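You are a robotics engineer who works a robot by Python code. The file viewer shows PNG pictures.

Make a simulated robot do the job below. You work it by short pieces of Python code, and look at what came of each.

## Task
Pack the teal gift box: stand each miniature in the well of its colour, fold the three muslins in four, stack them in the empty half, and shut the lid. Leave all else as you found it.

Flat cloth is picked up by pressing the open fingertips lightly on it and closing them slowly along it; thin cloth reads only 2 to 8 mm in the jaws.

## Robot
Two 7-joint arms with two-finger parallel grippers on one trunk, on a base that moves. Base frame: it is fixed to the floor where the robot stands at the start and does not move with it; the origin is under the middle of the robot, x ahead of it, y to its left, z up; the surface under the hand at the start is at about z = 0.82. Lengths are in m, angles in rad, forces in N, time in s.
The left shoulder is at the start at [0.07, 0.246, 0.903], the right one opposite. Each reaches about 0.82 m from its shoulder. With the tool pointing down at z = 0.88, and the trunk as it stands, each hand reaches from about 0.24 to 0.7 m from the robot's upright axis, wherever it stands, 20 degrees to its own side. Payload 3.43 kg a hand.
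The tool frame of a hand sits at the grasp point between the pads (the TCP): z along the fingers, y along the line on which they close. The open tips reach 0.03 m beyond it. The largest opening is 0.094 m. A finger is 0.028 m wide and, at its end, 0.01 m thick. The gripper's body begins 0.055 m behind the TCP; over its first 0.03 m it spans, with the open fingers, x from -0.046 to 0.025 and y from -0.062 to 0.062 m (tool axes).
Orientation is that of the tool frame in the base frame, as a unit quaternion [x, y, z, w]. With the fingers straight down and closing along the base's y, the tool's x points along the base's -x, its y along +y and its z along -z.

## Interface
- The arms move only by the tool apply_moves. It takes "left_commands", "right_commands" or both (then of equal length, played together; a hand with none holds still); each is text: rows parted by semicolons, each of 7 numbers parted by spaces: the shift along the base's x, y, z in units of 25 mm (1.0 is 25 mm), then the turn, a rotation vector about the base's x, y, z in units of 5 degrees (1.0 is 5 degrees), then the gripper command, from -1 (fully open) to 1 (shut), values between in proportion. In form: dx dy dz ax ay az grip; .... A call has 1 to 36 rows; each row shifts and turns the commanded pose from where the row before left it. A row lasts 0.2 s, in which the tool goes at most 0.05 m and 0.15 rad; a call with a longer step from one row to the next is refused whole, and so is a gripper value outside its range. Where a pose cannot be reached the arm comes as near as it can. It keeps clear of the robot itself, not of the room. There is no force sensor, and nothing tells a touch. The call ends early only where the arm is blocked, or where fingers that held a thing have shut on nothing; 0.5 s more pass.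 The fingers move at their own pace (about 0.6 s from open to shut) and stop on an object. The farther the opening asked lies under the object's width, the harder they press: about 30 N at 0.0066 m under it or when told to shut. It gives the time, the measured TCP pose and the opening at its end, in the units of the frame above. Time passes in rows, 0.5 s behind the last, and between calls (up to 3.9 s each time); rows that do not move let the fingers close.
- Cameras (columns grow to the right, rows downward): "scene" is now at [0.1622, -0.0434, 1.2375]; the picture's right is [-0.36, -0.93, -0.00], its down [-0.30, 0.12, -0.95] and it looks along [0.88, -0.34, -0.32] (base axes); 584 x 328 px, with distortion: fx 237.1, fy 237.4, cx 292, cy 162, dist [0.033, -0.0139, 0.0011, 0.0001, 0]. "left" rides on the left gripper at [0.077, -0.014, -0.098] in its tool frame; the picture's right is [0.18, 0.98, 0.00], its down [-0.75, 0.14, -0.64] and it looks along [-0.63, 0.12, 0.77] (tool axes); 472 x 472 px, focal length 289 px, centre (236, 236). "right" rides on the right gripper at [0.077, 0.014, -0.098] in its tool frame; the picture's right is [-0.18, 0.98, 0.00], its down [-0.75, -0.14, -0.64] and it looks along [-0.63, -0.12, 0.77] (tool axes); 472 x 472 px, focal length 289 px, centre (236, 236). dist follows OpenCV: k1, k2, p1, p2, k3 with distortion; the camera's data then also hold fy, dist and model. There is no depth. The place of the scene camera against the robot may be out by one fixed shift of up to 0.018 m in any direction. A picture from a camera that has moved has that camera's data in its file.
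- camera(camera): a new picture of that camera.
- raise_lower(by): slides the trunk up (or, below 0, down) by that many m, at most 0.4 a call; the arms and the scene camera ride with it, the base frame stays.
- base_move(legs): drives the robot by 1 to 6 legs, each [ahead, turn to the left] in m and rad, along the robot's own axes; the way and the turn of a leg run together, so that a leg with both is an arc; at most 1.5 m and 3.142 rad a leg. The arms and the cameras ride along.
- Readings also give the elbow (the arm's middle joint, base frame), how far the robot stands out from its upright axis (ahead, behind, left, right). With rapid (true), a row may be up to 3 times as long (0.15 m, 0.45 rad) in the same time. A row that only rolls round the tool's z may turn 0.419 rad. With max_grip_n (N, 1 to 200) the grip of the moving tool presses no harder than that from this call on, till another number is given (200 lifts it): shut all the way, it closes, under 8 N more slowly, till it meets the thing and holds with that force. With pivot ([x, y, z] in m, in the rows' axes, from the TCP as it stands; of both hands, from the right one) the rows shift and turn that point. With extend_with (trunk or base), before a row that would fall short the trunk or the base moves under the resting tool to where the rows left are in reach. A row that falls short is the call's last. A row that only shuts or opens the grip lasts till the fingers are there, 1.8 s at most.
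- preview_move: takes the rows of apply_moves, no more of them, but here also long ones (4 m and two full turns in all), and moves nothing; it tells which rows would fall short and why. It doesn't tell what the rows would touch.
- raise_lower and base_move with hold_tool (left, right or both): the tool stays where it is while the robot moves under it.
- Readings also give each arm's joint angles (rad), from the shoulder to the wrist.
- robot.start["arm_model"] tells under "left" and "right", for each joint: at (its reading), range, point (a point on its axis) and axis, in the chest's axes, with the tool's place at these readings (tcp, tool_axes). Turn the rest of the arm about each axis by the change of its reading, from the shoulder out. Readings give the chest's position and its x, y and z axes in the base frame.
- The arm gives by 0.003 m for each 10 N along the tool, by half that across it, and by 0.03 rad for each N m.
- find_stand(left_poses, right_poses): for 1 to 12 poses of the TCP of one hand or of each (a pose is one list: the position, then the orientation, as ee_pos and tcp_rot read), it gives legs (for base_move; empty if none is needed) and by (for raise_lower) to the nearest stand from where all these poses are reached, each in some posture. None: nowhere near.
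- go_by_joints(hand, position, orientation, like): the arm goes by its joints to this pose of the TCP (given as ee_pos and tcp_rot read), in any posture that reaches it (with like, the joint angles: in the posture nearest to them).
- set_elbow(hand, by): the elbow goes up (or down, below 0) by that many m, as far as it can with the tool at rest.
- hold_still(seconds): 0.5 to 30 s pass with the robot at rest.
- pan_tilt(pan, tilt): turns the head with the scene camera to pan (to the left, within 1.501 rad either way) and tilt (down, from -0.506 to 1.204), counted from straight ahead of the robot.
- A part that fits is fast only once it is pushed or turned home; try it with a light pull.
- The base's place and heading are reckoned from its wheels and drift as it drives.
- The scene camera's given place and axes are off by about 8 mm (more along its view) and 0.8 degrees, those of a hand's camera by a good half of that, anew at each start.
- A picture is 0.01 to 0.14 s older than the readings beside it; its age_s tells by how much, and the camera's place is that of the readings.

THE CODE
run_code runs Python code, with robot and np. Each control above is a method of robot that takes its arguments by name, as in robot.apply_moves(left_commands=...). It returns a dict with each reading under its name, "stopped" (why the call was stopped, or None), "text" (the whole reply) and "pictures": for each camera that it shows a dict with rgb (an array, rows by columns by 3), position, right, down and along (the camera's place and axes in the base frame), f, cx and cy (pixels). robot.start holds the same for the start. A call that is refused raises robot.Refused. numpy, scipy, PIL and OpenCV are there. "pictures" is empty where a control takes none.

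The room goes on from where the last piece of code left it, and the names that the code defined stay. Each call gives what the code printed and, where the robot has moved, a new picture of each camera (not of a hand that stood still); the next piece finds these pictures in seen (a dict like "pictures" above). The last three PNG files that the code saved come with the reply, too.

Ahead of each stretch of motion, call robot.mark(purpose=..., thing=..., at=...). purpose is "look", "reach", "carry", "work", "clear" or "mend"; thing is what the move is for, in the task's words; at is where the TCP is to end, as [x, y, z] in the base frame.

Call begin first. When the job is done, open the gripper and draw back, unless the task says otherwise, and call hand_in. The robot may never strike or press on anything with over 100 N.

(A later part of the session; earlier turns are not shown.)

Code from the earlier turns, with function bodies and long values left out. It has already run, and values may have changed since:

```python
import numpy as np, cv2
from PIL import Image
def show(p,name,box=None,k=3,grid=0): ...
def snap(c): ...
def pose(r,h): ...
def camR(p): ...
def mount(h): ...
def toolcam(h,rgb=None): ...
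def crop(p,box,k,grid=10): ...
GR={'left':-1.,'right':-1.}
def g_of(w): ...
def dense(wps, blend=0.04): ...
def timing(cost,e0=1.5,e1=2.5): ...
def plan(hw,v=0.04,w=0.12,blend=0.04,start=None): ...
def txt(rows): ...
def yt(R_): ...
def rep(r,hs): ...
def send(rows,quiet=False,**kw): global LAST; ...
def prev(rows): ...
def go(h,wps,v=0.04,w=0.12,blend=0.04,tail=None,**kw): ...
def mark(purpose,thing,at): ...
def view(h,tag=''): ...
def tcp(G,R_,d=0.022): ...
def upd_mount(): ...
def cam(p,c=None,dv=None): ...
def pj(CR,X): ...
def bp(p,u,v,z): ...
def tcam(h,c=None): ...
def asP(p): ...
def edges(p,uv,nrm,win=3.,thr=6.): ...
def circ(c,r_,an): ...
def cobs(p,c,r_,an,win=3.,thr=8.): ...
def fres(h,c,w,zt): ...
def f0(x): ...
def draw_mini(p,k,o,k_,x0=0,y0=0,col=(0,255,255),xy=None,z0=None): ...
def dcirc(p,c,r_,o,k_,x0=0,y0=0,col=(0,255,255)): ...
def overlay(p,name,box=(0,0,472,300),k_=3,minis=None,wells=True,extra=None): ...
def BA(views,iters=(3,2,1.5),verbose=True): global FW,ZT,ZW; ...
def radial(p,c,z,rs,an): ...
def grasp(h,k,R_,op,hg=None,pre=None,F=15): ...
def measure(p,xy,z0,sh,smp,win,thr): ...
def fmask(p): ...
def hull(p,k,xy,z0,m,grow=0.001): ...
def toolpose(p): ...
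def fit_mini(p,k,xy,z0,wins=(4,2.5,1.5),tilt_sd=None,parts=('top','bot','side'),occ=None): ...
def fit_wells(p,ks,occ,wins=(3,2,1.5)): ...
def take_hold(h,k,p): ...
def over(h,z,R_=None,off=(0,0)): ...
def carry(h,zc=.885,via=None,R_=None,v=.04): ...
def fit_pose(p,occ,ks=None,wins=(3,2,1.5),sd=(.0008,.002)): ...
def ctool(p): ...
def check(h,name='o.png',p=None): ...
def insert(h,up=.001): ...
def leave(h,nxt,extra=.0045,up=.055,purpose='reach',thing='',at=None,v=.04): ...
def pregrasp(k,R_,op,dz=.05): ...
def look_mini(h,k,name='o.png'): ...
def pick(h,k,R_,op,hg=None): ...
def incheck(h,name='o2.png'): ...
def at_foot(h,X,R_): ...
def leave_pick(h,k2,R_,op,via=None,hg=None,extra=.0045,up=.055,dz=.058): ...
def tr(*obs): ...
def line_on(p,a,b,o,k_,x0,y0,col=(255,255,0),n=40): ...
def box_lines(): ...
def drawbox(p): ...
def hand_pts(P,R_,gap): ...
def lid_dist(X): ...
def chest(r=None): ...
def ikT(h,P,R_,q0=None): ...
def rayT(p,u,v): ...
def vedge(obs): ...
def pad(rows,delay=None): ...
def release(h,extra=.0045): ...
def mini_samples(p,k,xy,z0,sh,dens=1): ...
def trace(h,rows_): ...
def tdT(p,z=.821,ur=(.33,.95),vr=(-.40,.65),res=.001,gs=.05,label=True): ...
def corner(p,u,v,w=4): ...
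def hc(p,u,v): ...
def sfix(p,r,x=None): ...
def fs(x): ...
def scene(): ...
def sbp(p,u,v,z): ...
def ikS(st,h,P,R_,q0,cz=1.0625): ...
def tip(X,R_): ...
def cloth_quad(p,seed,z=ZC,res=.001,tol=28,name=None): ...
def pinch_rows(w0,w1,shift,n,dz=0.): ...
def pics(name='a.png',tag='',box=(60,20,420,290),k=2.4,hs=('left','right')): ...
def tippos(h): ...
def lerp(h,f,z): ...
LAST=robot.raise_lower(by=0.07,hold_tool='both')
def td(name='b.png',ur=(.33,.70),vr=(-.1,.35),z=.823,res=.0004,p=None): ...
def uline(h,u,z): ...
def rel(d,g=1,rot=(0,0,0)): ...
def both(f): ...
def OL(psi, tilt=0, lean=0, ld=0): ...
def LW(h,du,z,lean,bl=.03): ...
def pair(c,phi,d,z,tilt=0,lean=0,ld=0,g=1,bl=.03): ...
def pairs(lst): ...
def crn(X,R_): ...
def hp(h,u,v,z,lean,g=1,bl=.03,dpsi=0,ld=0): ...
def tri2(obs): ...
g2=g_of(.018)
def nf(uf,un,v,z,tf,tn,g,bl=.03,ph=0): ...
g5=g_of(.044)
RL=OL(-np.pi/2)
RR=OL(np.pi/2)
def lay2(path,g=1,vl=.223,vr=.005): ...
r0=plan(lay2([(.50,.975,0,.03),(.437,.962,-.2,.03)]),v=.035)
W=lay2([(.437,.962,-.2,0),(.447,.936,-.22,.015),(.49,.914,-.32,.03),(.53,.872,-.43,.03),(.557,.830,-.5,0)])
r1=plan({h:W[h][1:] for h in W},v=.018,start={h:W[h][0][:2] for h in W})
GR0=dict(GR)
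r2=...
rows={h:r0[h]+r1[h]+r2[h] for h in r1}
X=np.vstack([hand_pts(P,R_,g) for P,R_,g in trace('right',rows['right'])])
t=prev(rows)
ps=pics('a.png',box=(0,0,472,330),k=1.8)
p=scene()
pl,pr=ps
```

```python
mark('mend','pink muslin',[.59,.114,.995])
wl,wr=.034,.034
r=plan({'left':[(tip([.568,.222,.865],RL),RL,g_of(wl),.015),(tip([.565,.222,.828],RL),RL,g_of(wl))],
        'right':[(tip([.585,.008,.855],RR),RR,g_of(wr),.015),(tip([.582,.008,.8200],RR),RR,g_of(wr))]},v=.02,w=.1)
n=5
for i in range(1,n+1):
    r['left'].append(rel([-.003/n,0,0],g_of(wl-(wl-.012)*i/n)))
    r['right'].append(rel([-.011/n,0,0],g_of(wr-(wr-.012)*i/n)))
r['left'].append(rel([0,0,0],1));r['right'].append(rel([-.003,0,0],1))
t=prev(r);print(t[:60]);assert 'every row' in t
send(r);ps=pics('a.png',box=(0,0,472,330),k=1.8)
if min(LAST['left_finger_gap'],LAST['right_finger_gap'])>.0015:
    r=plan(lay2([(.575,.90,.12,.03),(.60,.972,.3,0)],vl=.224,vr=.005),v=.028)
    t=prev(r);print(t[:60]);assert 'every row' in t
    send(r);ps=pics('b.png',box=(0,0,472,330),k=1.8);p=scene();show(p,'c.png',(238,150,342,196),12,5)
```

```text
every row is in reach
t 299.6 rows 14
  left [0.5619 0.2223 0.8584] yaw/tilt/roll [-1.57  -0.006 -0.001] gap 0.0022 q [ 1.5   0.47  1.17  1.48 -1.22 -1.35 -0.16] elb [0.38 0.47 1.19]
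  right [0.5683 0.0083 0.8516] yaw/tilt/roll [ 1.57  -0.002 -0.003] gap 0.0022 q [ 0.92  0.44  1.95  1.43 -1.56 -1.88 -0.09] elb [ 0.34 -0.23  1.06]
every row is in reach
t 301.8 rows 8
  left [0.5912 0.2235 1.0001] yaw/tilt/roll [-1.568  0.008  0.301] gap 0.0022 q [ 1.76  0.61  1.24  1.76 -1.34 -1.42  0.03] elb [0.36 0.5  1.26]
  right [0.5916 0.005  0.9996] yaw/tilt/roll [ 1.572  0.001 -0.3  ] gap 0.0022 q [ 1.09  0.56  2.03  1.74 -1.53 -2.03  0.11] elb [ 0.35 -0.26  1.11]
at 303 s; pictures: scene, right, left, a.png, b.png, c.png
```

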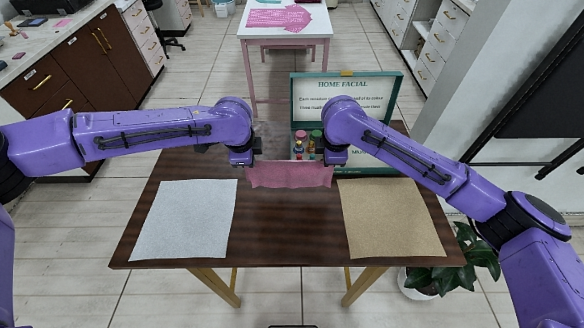

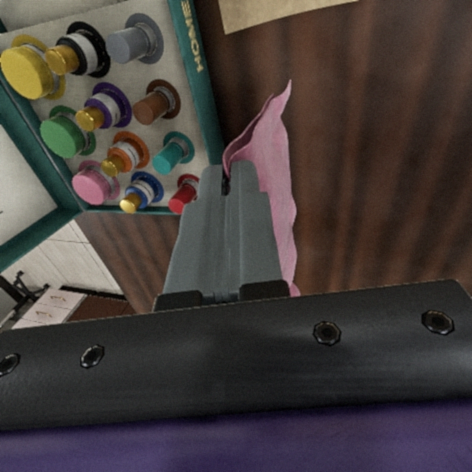

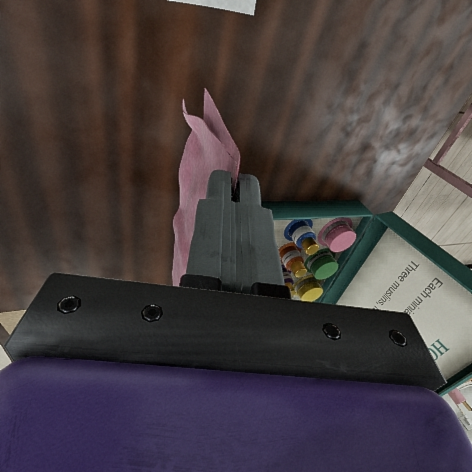

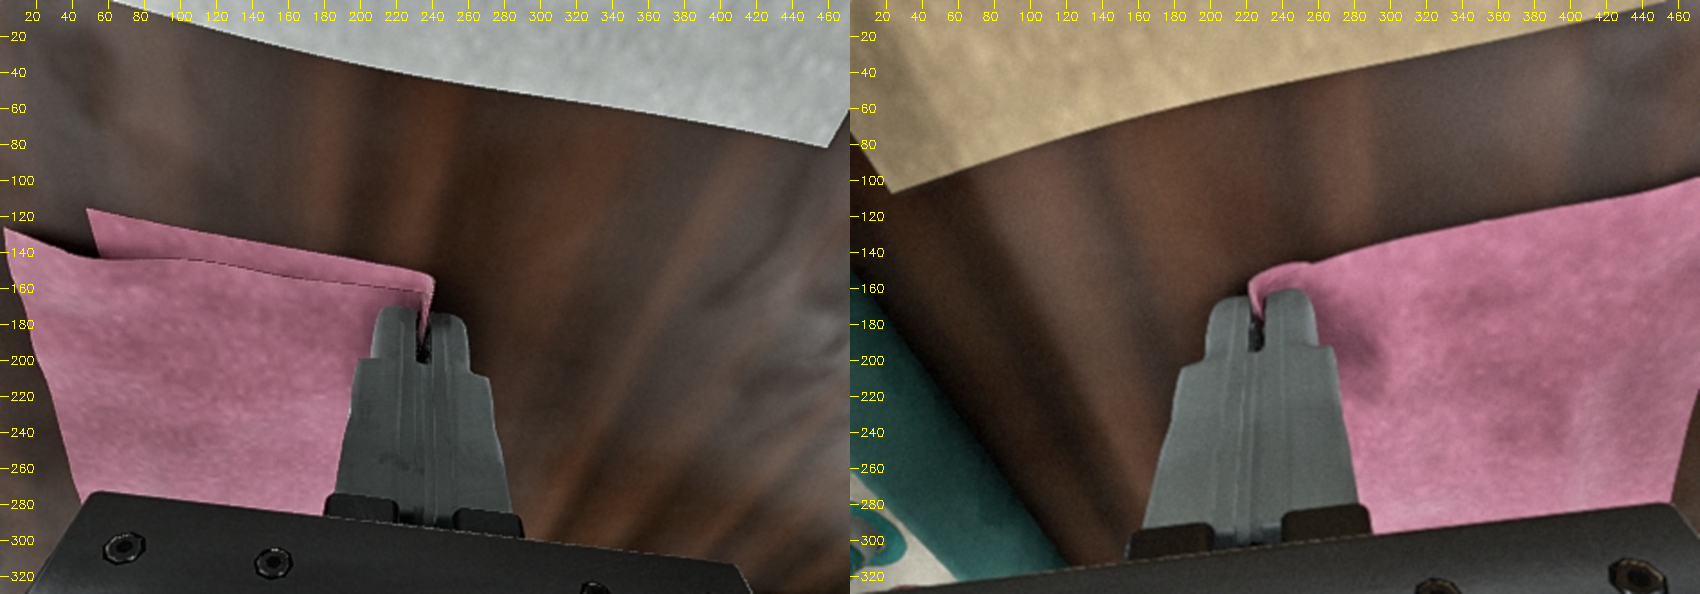

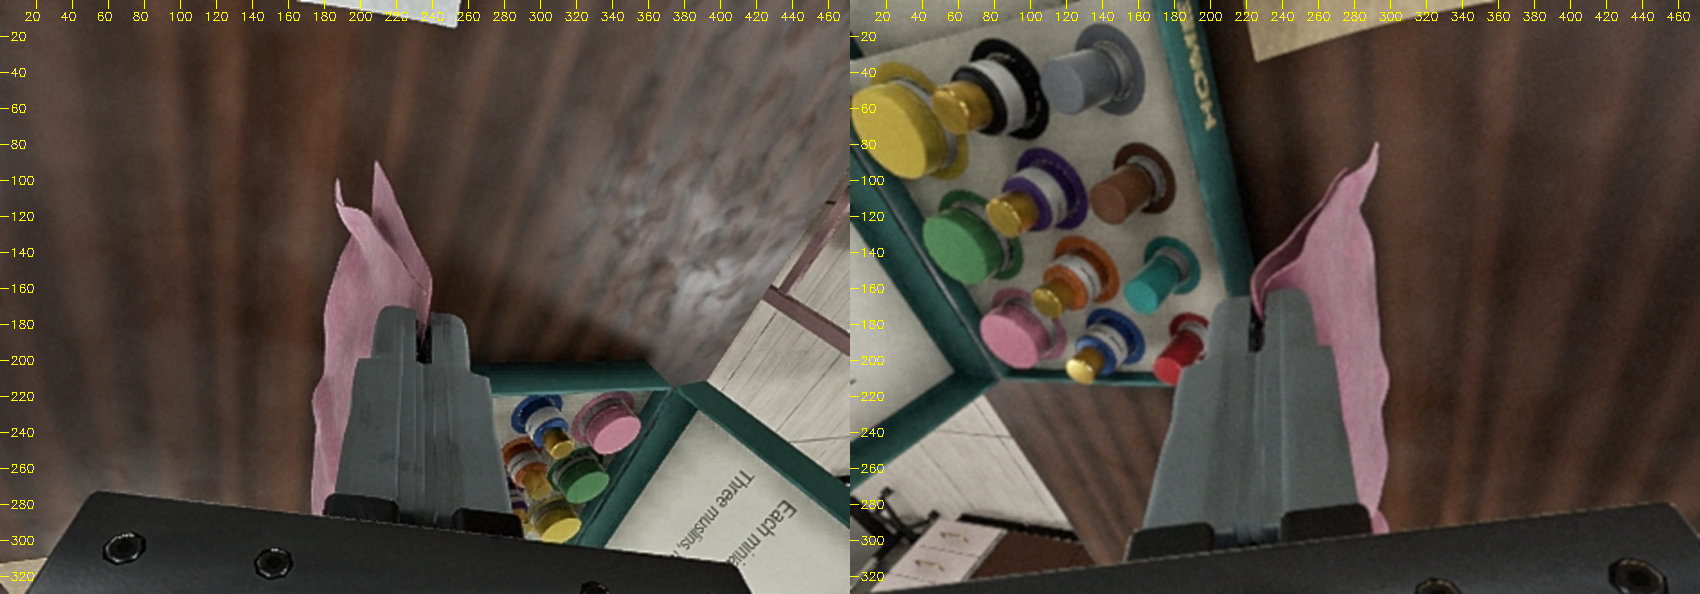

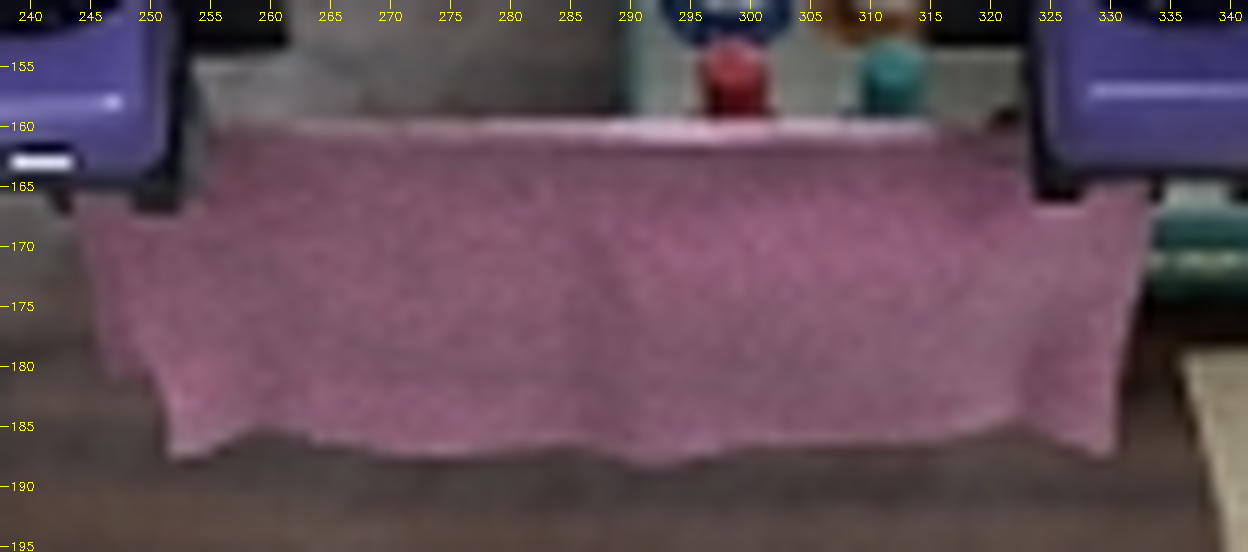

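```python
mark('mend','pink muslin',[.436,.114,.854])
W=lay2([(.592,.944,.33,.02),(.54,.924,.42,.03),(.487,.875,.58,.03),(.455,.8315,.7,0)],vl=.224,vr=.005)
r1=plan(W,v=.018)
for h in r1: r1[h].append(rel([-.001,0,.006],g2))
t=prev(r1);assert 'every row' in t
send(r1)
mark('reach','pink muslin',[.51,.114,.895])
Wd=lay2([(.425,.856,.7,.015)],g2,vl=.224,vr=.005)
w=[pair((.445,.114),1.3,.195,.895,0,.42,0,g5),pair((.49,.114),.6,.14,.895,.05,.12,0,g5),nf(.563,.458,.114,.865,0,.03,g5)]
W2=pairs(w);r=plan({h:Wd[h]+W2[h] for h in W2},v=.035,w=.14);t=prev(r);print(t[:100]);assert 'every row' in t
send(r)
ps=pics('a.png',box=(0,0,472,330),k=1.8)
Image.fromarray(np.hstack([tdT(p_,.824,(.41,.63),(-.04,.27),.0004) for p_ in ps])).save('b.png')
```

```text
t 307.0 rows 16
  left [0.4346 0.2243 0.8606] yaw/tilt/roll [-1.572 -0.004  0.696] gap 0.0182 q [ 1.44  0.64  0.91  2.25 -2.38 -1.62  0.96] elb [0.35 0.51 1.17]
  right [0.4341 0.0049 0.8601] yaw/tilt/roll [ 1.569  0.001 -0.699] gap 0.0182 q [ 0.63  0.8   1.68  2.25 -2.6  -1.73  0.46] elb [ 0.24 -0.32  1.04]
every row is in reach
t 310.9 rows 16
  left [0.5621 0.1141 0.8955] yaw/tilt/roll [ 3.14  -0.002  0.004] gap 0.0442 q [ 1.48  0.21  1.3   1.32 -1.16 -1.5  -1.58] elb [0.4  0.39 1.19]
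  right [0.4572 0.1139 0.8951] yaw/tilt/roll [-0.002  0.03  -0.002] gap 0.0442 q [ 0.7   0.25  2.06  1.77 -1.55 -2.34  2.04] elb [ 0.31 -0.18  1.01]
at 311 s; pictures: scene, right, left, a.png, b.png
```

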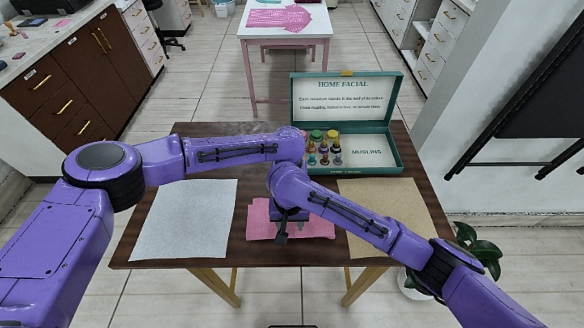

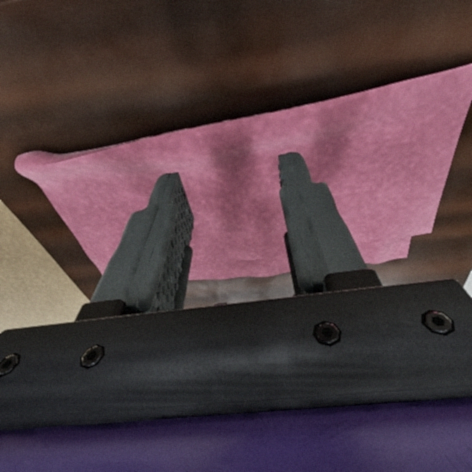

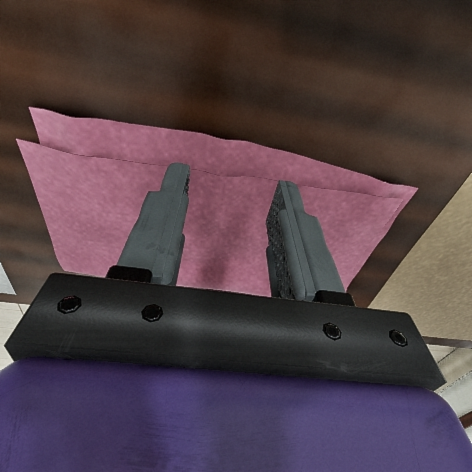

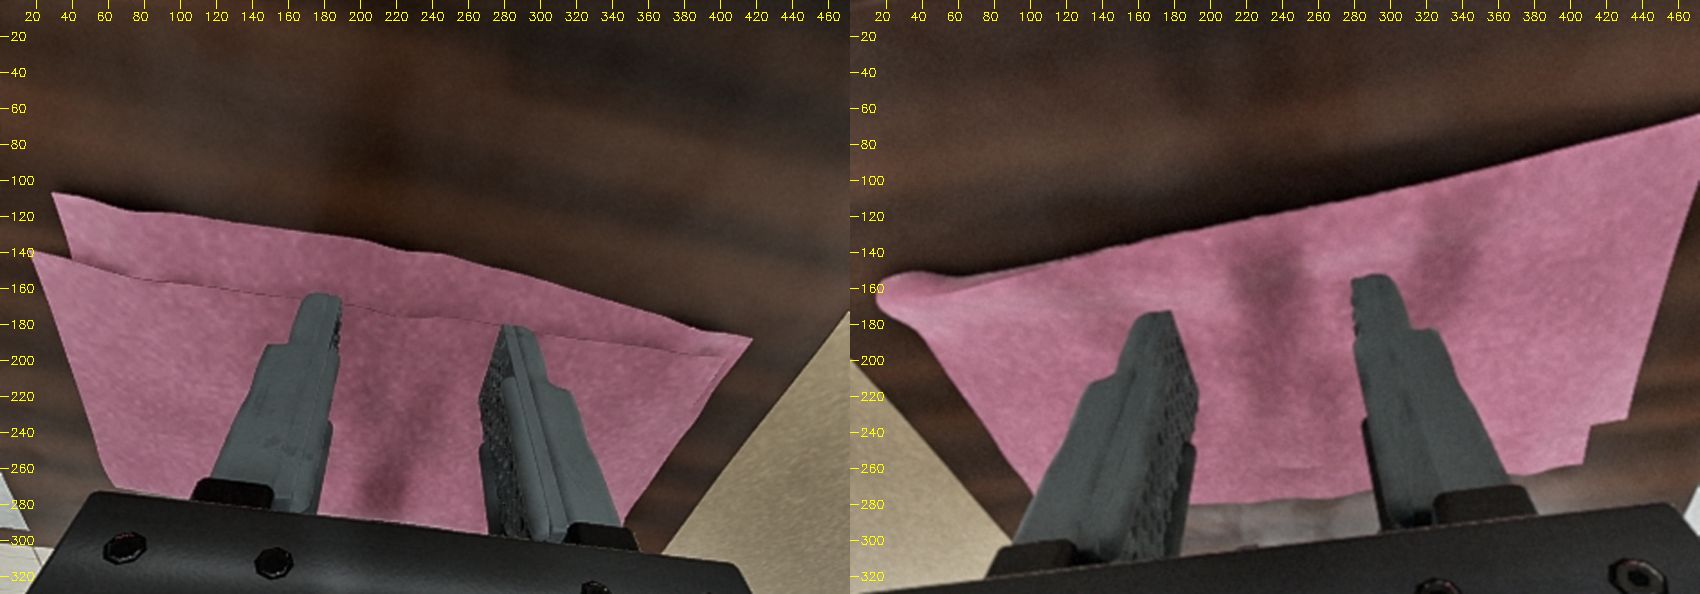

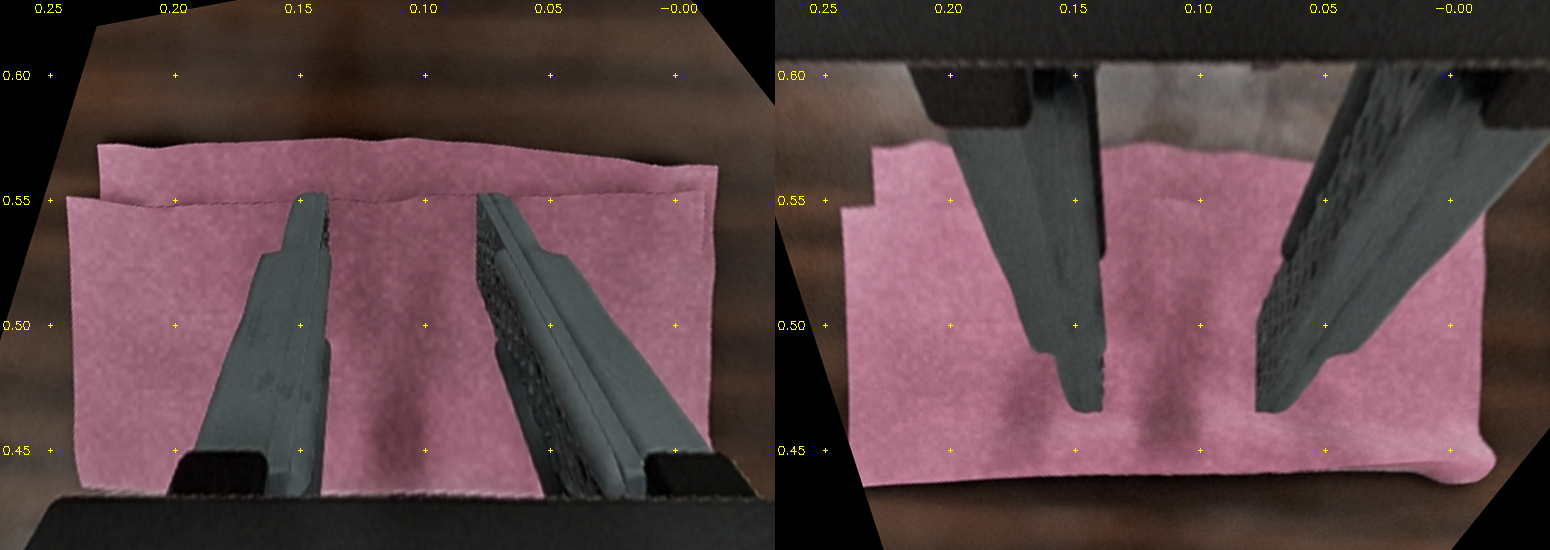

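```python
mark('reach','pink muslin',[.507,.112,.85])
g6=g_of(.046)
a=nf(.559,.455,.1115,.836,0,.02,g6,.006,ph=-.03);b=nf(.559,.455,.1115,.8195,0,.02,g6,ph=-.03)
r=plan(pairs([a,b]),v=.018)
for w_ in np.linspace(.046,.018,7)[1:]:
    for h in r: r[h].append(rel([0,0,0],g_of(w_)))
t=prev(r);print(t[:60]);assert 'every row' in t
send(r);ps=pics('a.png',box=(120,90,340,260),k=3.8)
```

```text
every row is in reach
t 314.0 rows 11
  left [0.5592 0.109  0.8525] yaw/tilt/roll [3.114 0.002 0.002] gap 0.017 q [ 1.4   0.16  1.26  1.23 -1.22 -1.43 -1.65] elb [0.4  0.38 1.16]
  right [0.454  0.1129 0.8516] yaw/tilt/roll [-0.028  0.02   0.001] gap 0.017 q [ 0.63  0.25  2.05  1.7  -1.71 -2.2   1.92] elb [ 0.29 -0.18  1.  ]
at 314 s; pictures: scene, right, left, a.png
```

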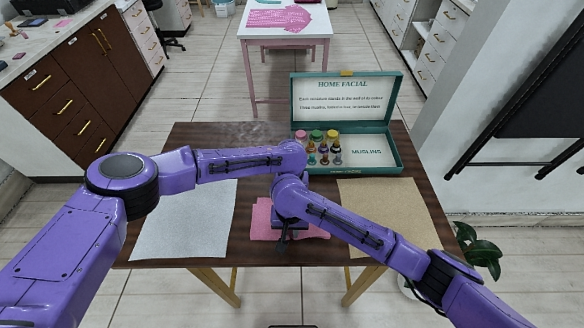

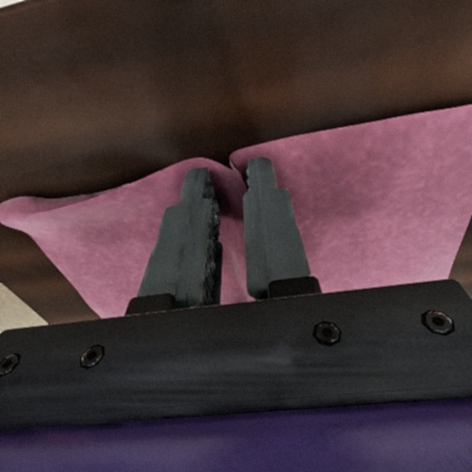

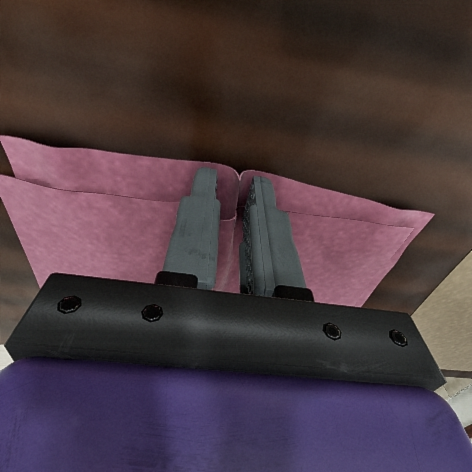

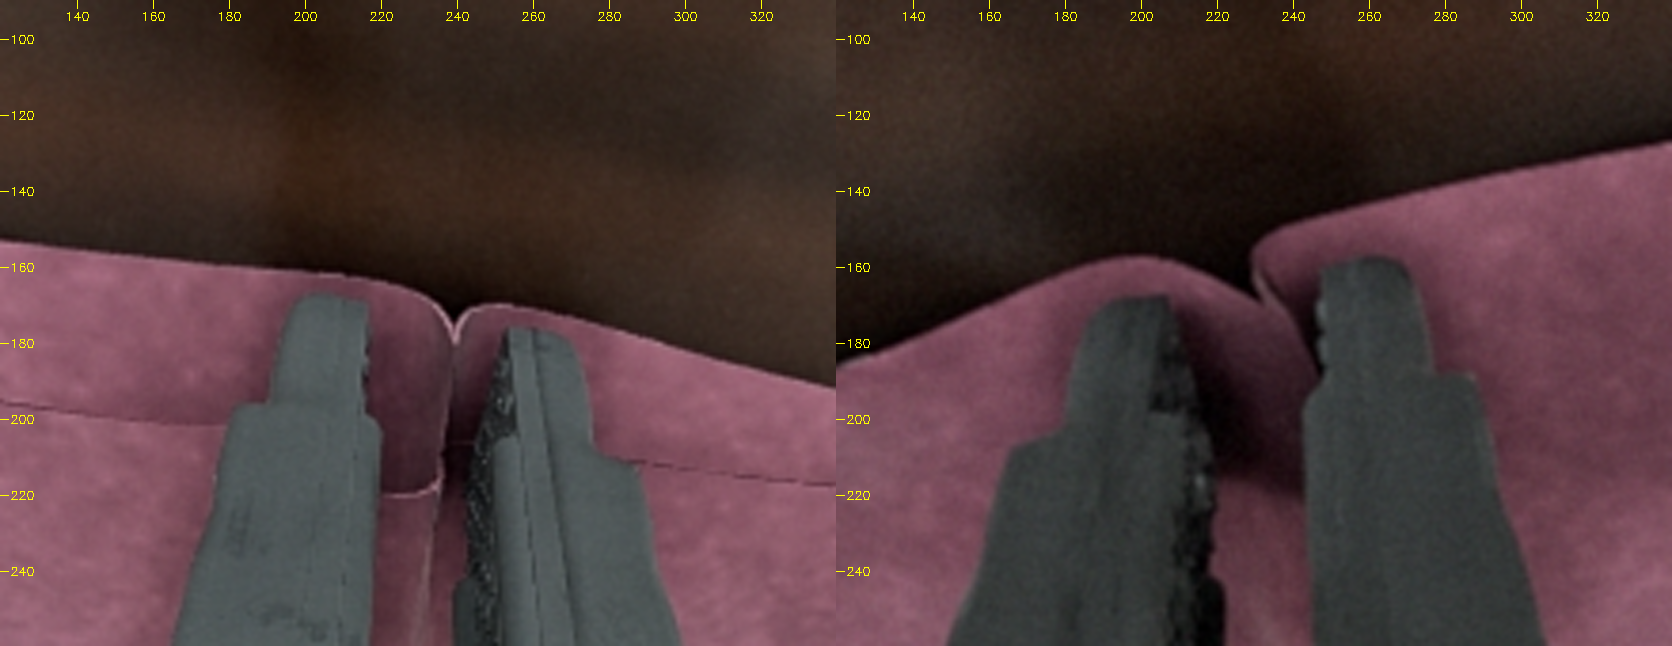

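```python
r={h:[rel([0,0,0],g_of(.012)),rel([0,0,0],1)] for h in('left','right')}
send(r)
mark('work','pink muslin',[.507,.112,.90])
r=plan({h:[(pose(LAST,h)[0]+[0,0,.055],None,1)] for h in('left','right')},v=.022)
send(r);ps=pics('a.png',box=(0,0,472,330),k=1.8)
```

```text
t 319.5 rows 2
  left [0.5589 0.1089 0.8525] yaw/tilt/roll [ 3.114  0.002 -0.002] gap 0.0086 q [ 1.4   0.16  1.26  1.23 -1.22 -1.43 -1.64] elb [0.4  0.38 1.16]
  right [0.4542 0.1129 0.8518] yaw/tilt/roll [-0.028  0.02   0.001] gap 0.0032 q [ 0.63  0.25  2.05  1.7  -1.71 -2.2   1.92] elb [ 0.29 -0.18  1.  ]
t 321.0 rows 5
  left [0.5597 0.1098 0.9043] yaw/tilt/roll [ 3.114  0.001 -0.006] gap 0.0086 q [ 1.49  0.2   1.3   1.33 -1.13 -1.52 -1.58] elb [0.4  0.39 1.19]
  right [0.4549 0.1129 0.9048] yaw/tilt/roll [-0.028  0.016  0.002] gap 0.0032 q [ 0.72  0.26  2.06  1.78 -1.49 -2.37  2.1 ] elb [ 0.31 -0.18  1.02]
at 321 s; pictures: scene, right, left, a.png
```

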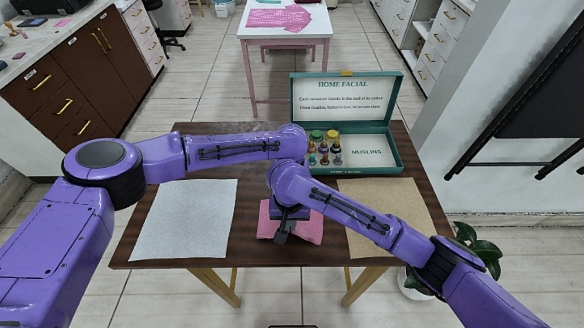

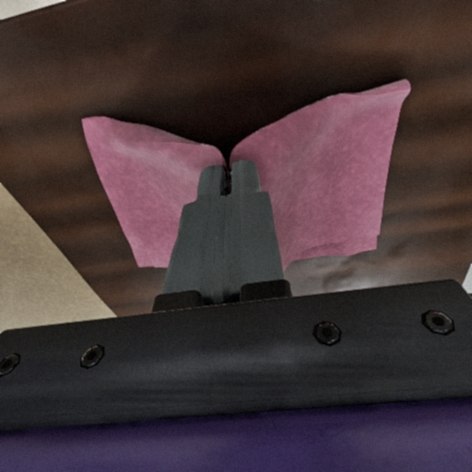

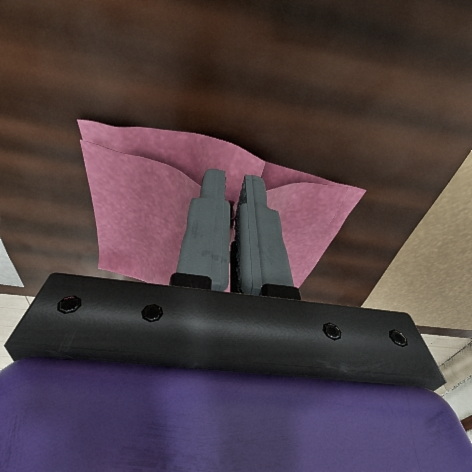

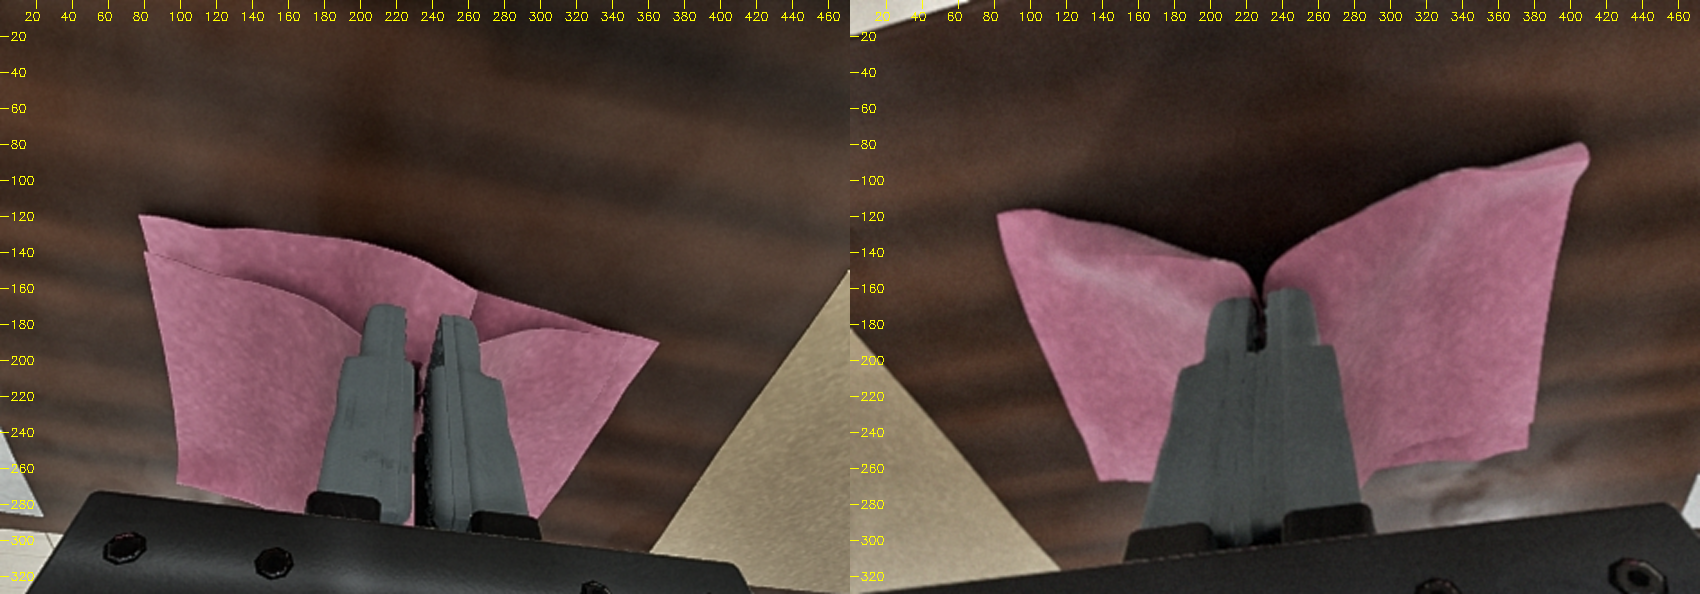

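```python
pl,pr=ps
def enh(a,gam=.6): return (255*(a/255.)**gam).astype(np.uint8)
Image.fromarray(enh(np.hstack([crop(pl,(185,140,295,300),6.5,10),crop(pr,(175,140,285,300),6.5,10)]))).save('a.png')
p=scene();show(p,'c.png',(238,186,344,256),11,5)
print(LAST['text'])
```

```text
t: 321.0
left_ee_pos: [0.5699, -0.0235, 0.9043]
left_tcp_rot: [0.991, -0.131, 0.0, -0.003]
left_finger_gap: 0.0086
left_joint angles: [1.492, 0.197, 1.3, 1.326, -1.134, -1.524, -1.581]
left_elbow: [0.479, 0.284, 1.192]
right_ee_pos: [0.4687, 0.0039, 0.9048]
right_tcp_rot: [0.131, 0.991, 0.0, 0.008]
right_finger_gap: 0.0032
right_joint angles: [0.717, 0.255, 2.065, 1.784, -1.489, -2.374, 2.101]
right_elbow: [0.259, -0.249, 1.016]
left joints allow a turn about the tool's z of: [1.396, -5.236]
right joints allow a turn about the tool's z of: [0.873, -2.967]
trunk travel left (down, up): [-0.802, 0.038]
robot x, y, heading: [0.0703, 0.1016, -0.24]
stands out: [0.62, 0.27, 0.35, 0.36]
chest position: [0.0669, 0.1002, 1.2227]
chest axes: [[0.972, -0.2349, -0.0001], [0.2349, 0.972, 0.0], [0.0001, 0.0, 1.0]]
head pan, tilt: [0.0, 0.901]
at 321 s; pictures: a.png, c.png
```

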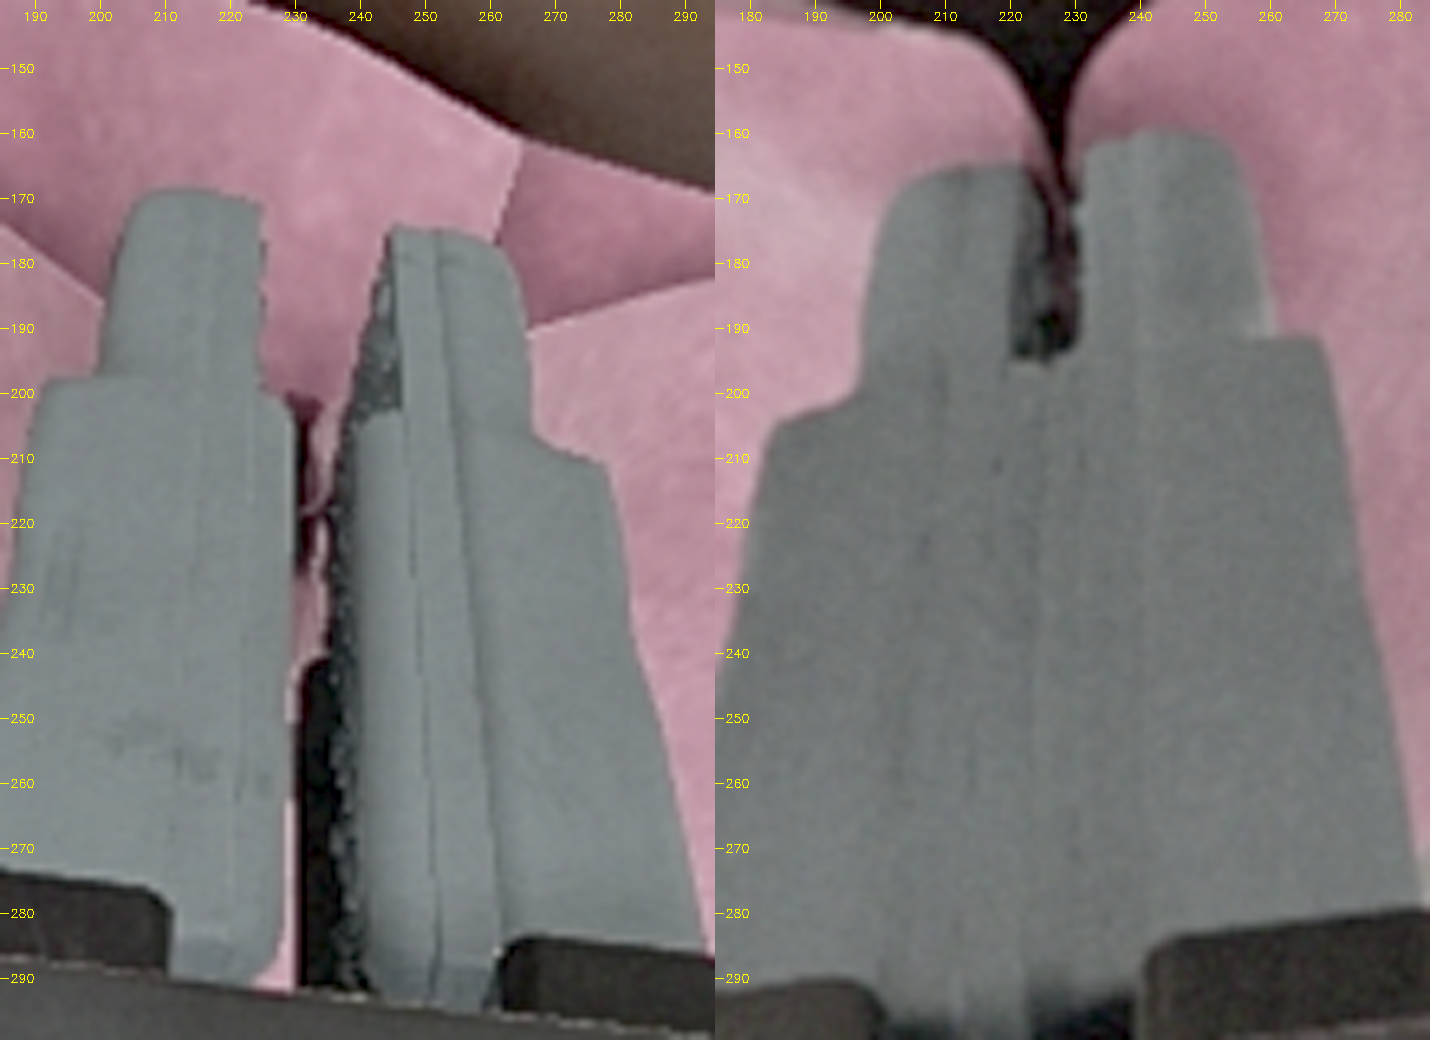

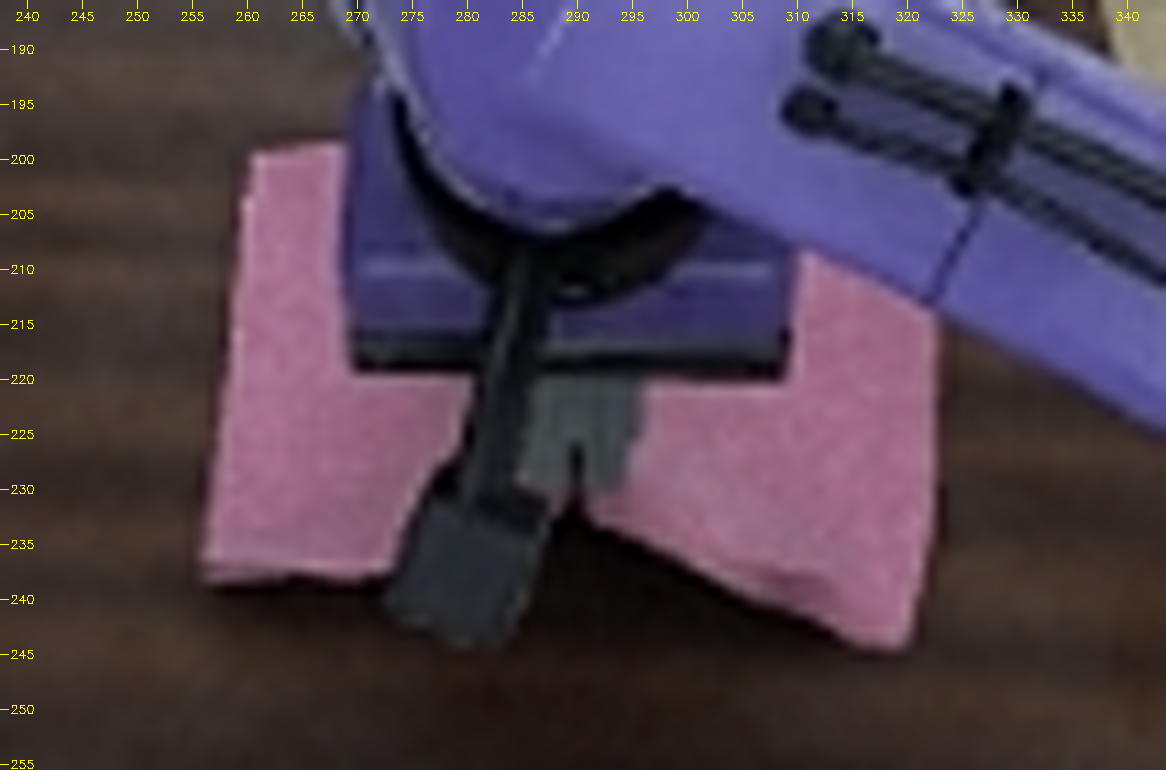

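```python
Image.fromarray(enh(np.vstack([tdT(pl,.824,(.50,.60),(0,.23),.0002),tdT(pl,.84,(.50,.60),(0,.23),.0002)]),.8)).save('b.png')
print(tri2([(pl,(77,120)),(pr,(376,249))]),tri2([(pl,(80,140)),(pr,(379,234))]),tri2([(pl,(366,191)),(pr,(138,266))]))
for z in(.825,.835,.845): print(z,bp(pl,264.5,161,z),bp(pl,261,177,z),bp(pl,230,142,z),bp(pl,200,134,z))
```

```text
(array([0.5652, 0.2067, 0.8238]), [0.0003, 0.0003]) (array([0.5512, 0.2084, 0.8215]), [0.0003, 0.0003]) (array([0.5449, 0.0086, 0.8216]), [0.0009, 0.0009])
0.825 [0.5575 0.087  0.825 ] [0.5454 0.0868 0.825 ] [0.5668 0.1117 0.825 ] [0.5689 0.1311 0.825 ]
0.835 [0.5621 0.0888 0.835 ] [0.5507 0.0886 0.835 ] [0.5708 0.1121 0.835 ] [0.5729 0.1304 0.835 ]
0.845 [0.5666 0.0906 0.845 ] [0.5559 0.0904 0.845 ] [0.5749 0.1126 0.845 ] [0.5768 0.1298 0.845 ]
at 321 s; pictures: b.png
```

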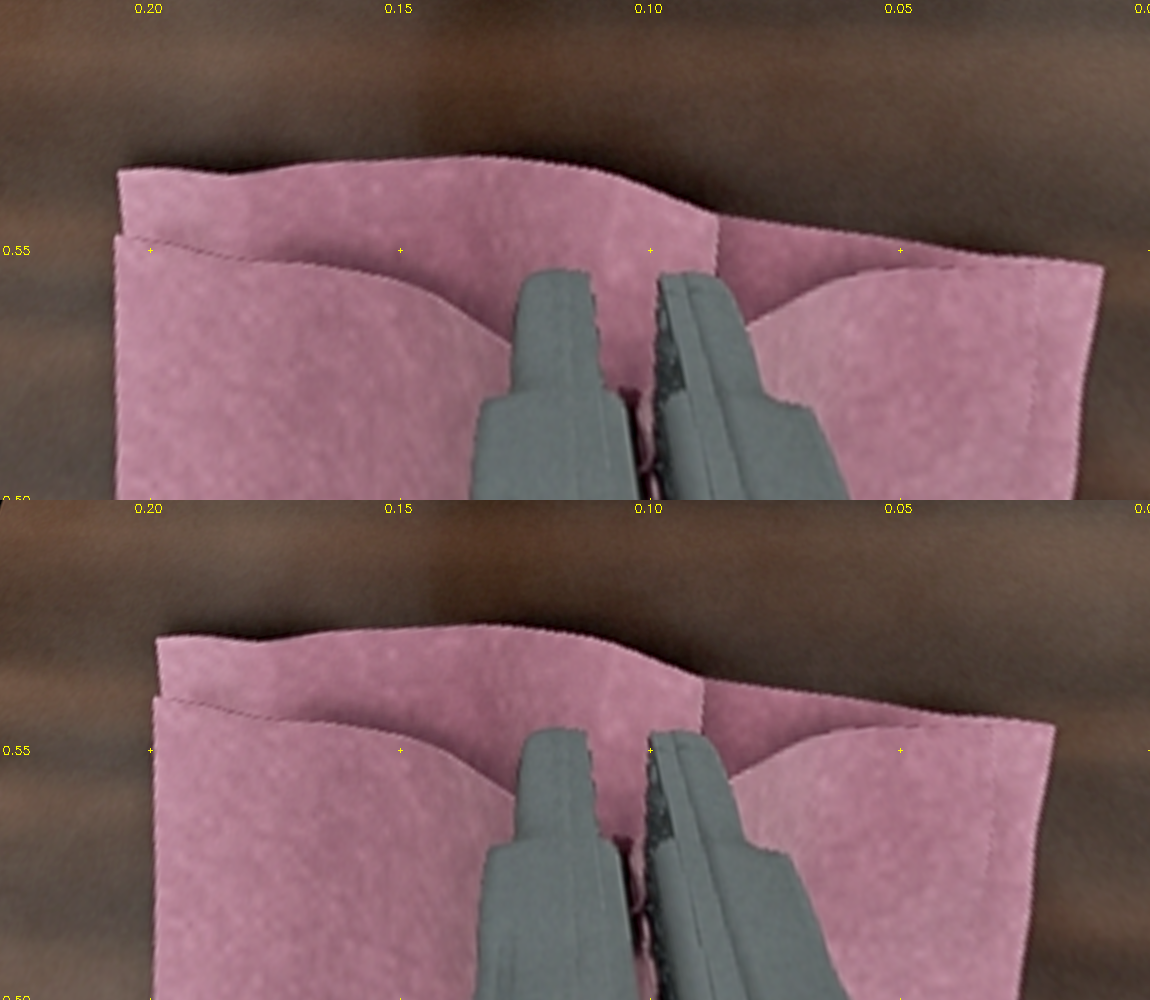

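```python
mark('mend','pink muslin',[.556,.109,.878])
PR,RR_=pose(LAST,'right');tr=tippos('right')
g7=g_of(.056)
Rf=OL(-.03-np.pi,.07);Rn=OL(-.03,.08)
r1=plan({'left':[(tip([.543,.111,.857],Rf),Rf,1)],'right':[(tip(tr,Rn),Rn,1)]},v=.02,w=.08)
r1['left'].append(rel([0,0,0],g7));r1['right'].append(rel([0,0,0],1))
st={'left':(tip([.543,.111,.857],Rf),Rf),'right':(tip(tr,Rn),Rn)}
Rf2=OL(-.03-np.pi,0)
GR0=dict(GR);GR['left']=g7
r2=plan({'left':[(tip([.555,.109,.86],Rf2),Rf2,g7,.008),(tip([.557,.109,.848],Rf2),Rf2,g7)],'right':[(tip(tr,Rn),Rn,1)]*2},v=.02,w=.08,start=st);GR.update(GR0)
rows={h:r1[h]+r2[h] for h in r1}
t=prev(rows);print(len(rows['left']),t[:300]);assert 'every row' in t
send(rows);ps=pics('a.png',box=(0,0,472,330),k=1.8)
Image.fromarray(enh(tdT(ps[0],.83,(.48,.60),(0,.23),.0002),.8)).save('b.png')
```

```text
9 every row is in reach
t 323.5 rows 9
  left [0.557  0.1089 0.8785] yaw/tilt/roll [ 3.108 -0.002  0.002] gap 0.0557 q [ 1.44  0.19  1.29  1.31 -1.19 -1.47 -1.6 ] elb [0.4  0.38 1.18]
  right [0.453  0.1131 0.9046] yaw/tilt/roll [-0.028  0.08   0.005] gap 0.0032 q [ 0.7   0.27  2.05  1.83 -1.57 -2.35  2.1 ] elb [ 0.31 -0.19  1.01]
at 323 s; pictures: scene, right, left, a.png, b.png
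```

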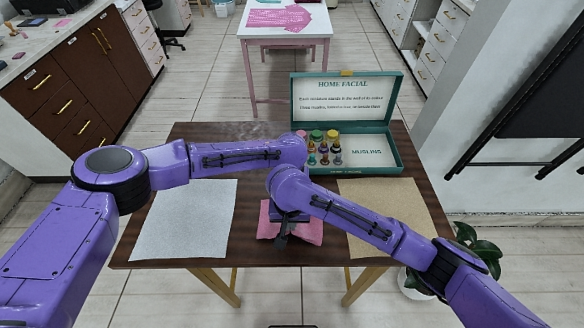

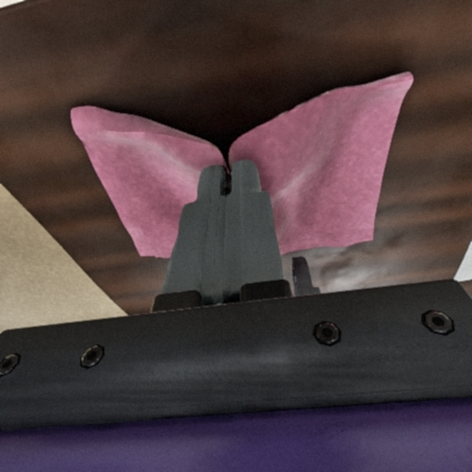

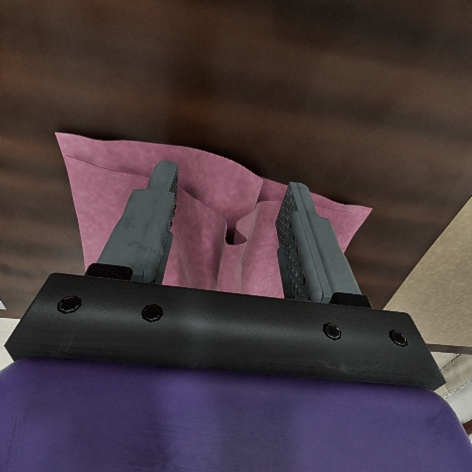

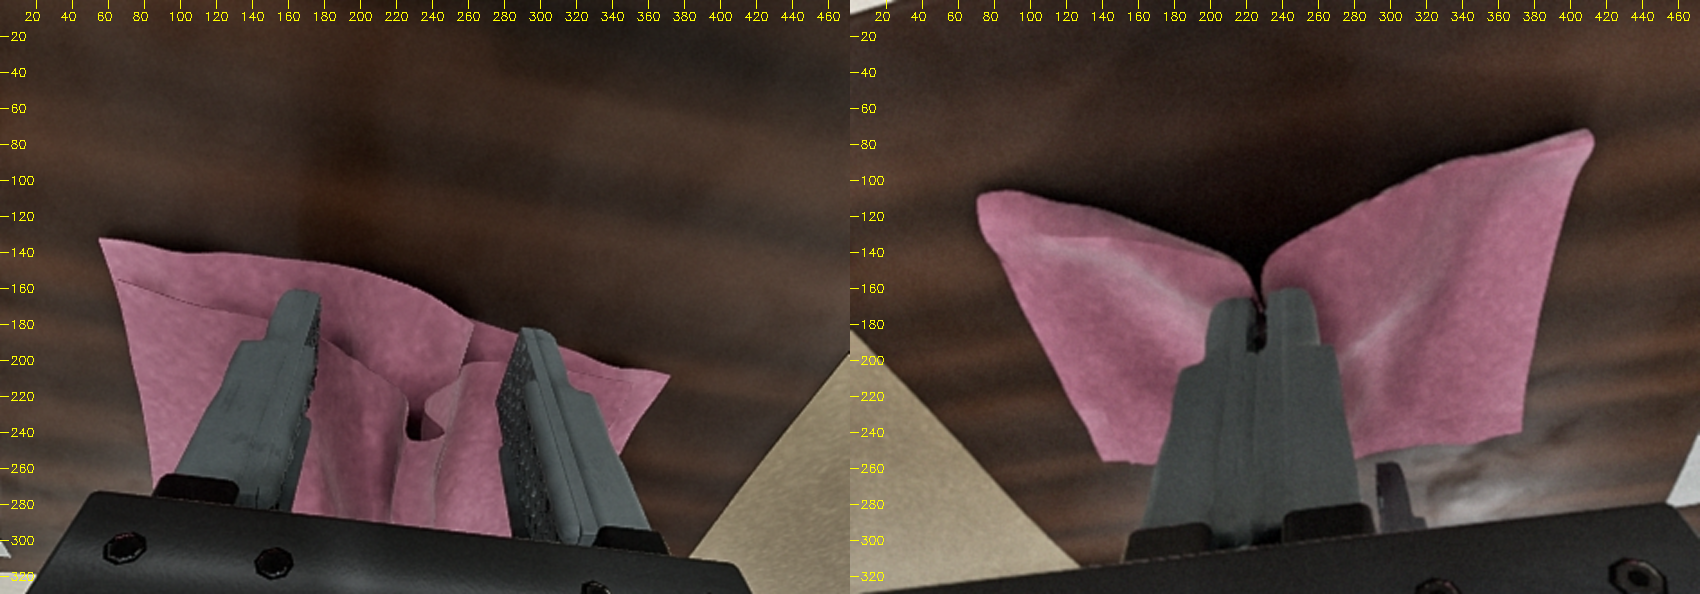

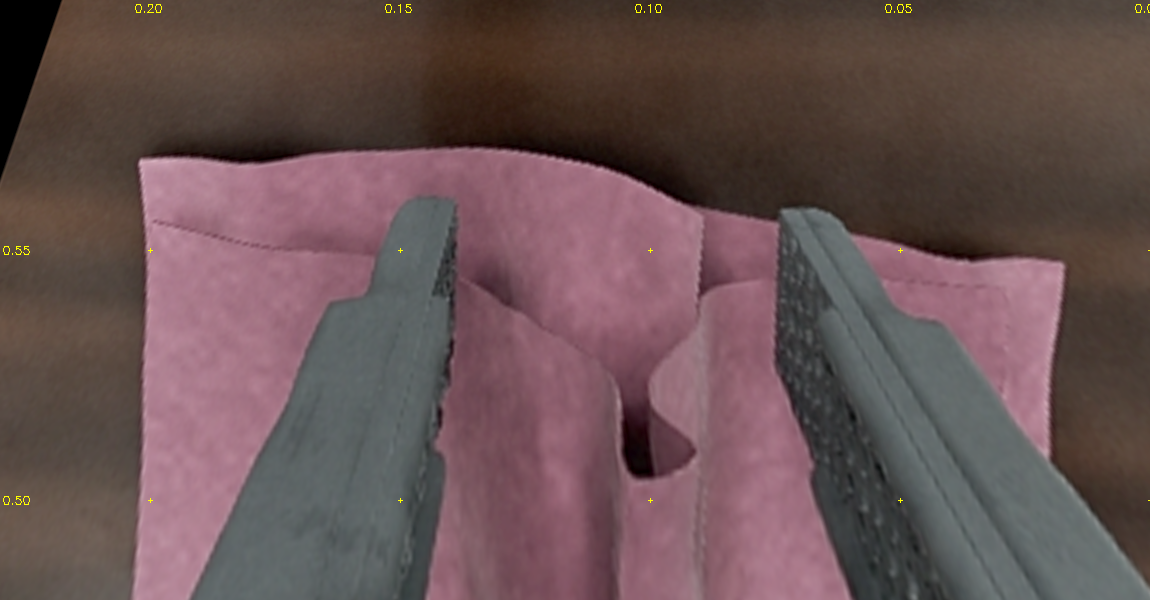

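```python
print('fin tip',tri2([(pl,(264.5,161)),(ps[0],(263,179))]))
mark('reach','pink muslin',[.556,.107,.856])
r=plan({'left':[(tip([.5555,.107,.8255],Rf2),Rf2,g7)]},v=.018)
for w_ in np.linspace(.056,.012,7)[1:]: r['left'].append(rel([0,0,0],g_of(w_)))
r['left'].append(rel([0,0,0],1))
t=prev(r);print(t[:60]);assert 'every row' in t
send(r);ps=pics('a.png',box=(120,90,340,260),k=3.8)
```

```text
fin tip (array([0.5724, 0.094 , 0.8581]), [0.001, 0.001])
every row is in reach
t 336.8 rows 11
  left [0.5553 0.1076 0.855 ] yaw/tilt/roll [ 3.108 -0.002  0.002] gap 0.0067 q [ 1.41  0.17  1.26  1.26 -1.22 -1.42 -1.63] elb [0.4  0.38 1.17]
at 337 s; pictures: scene, left, a.png
```

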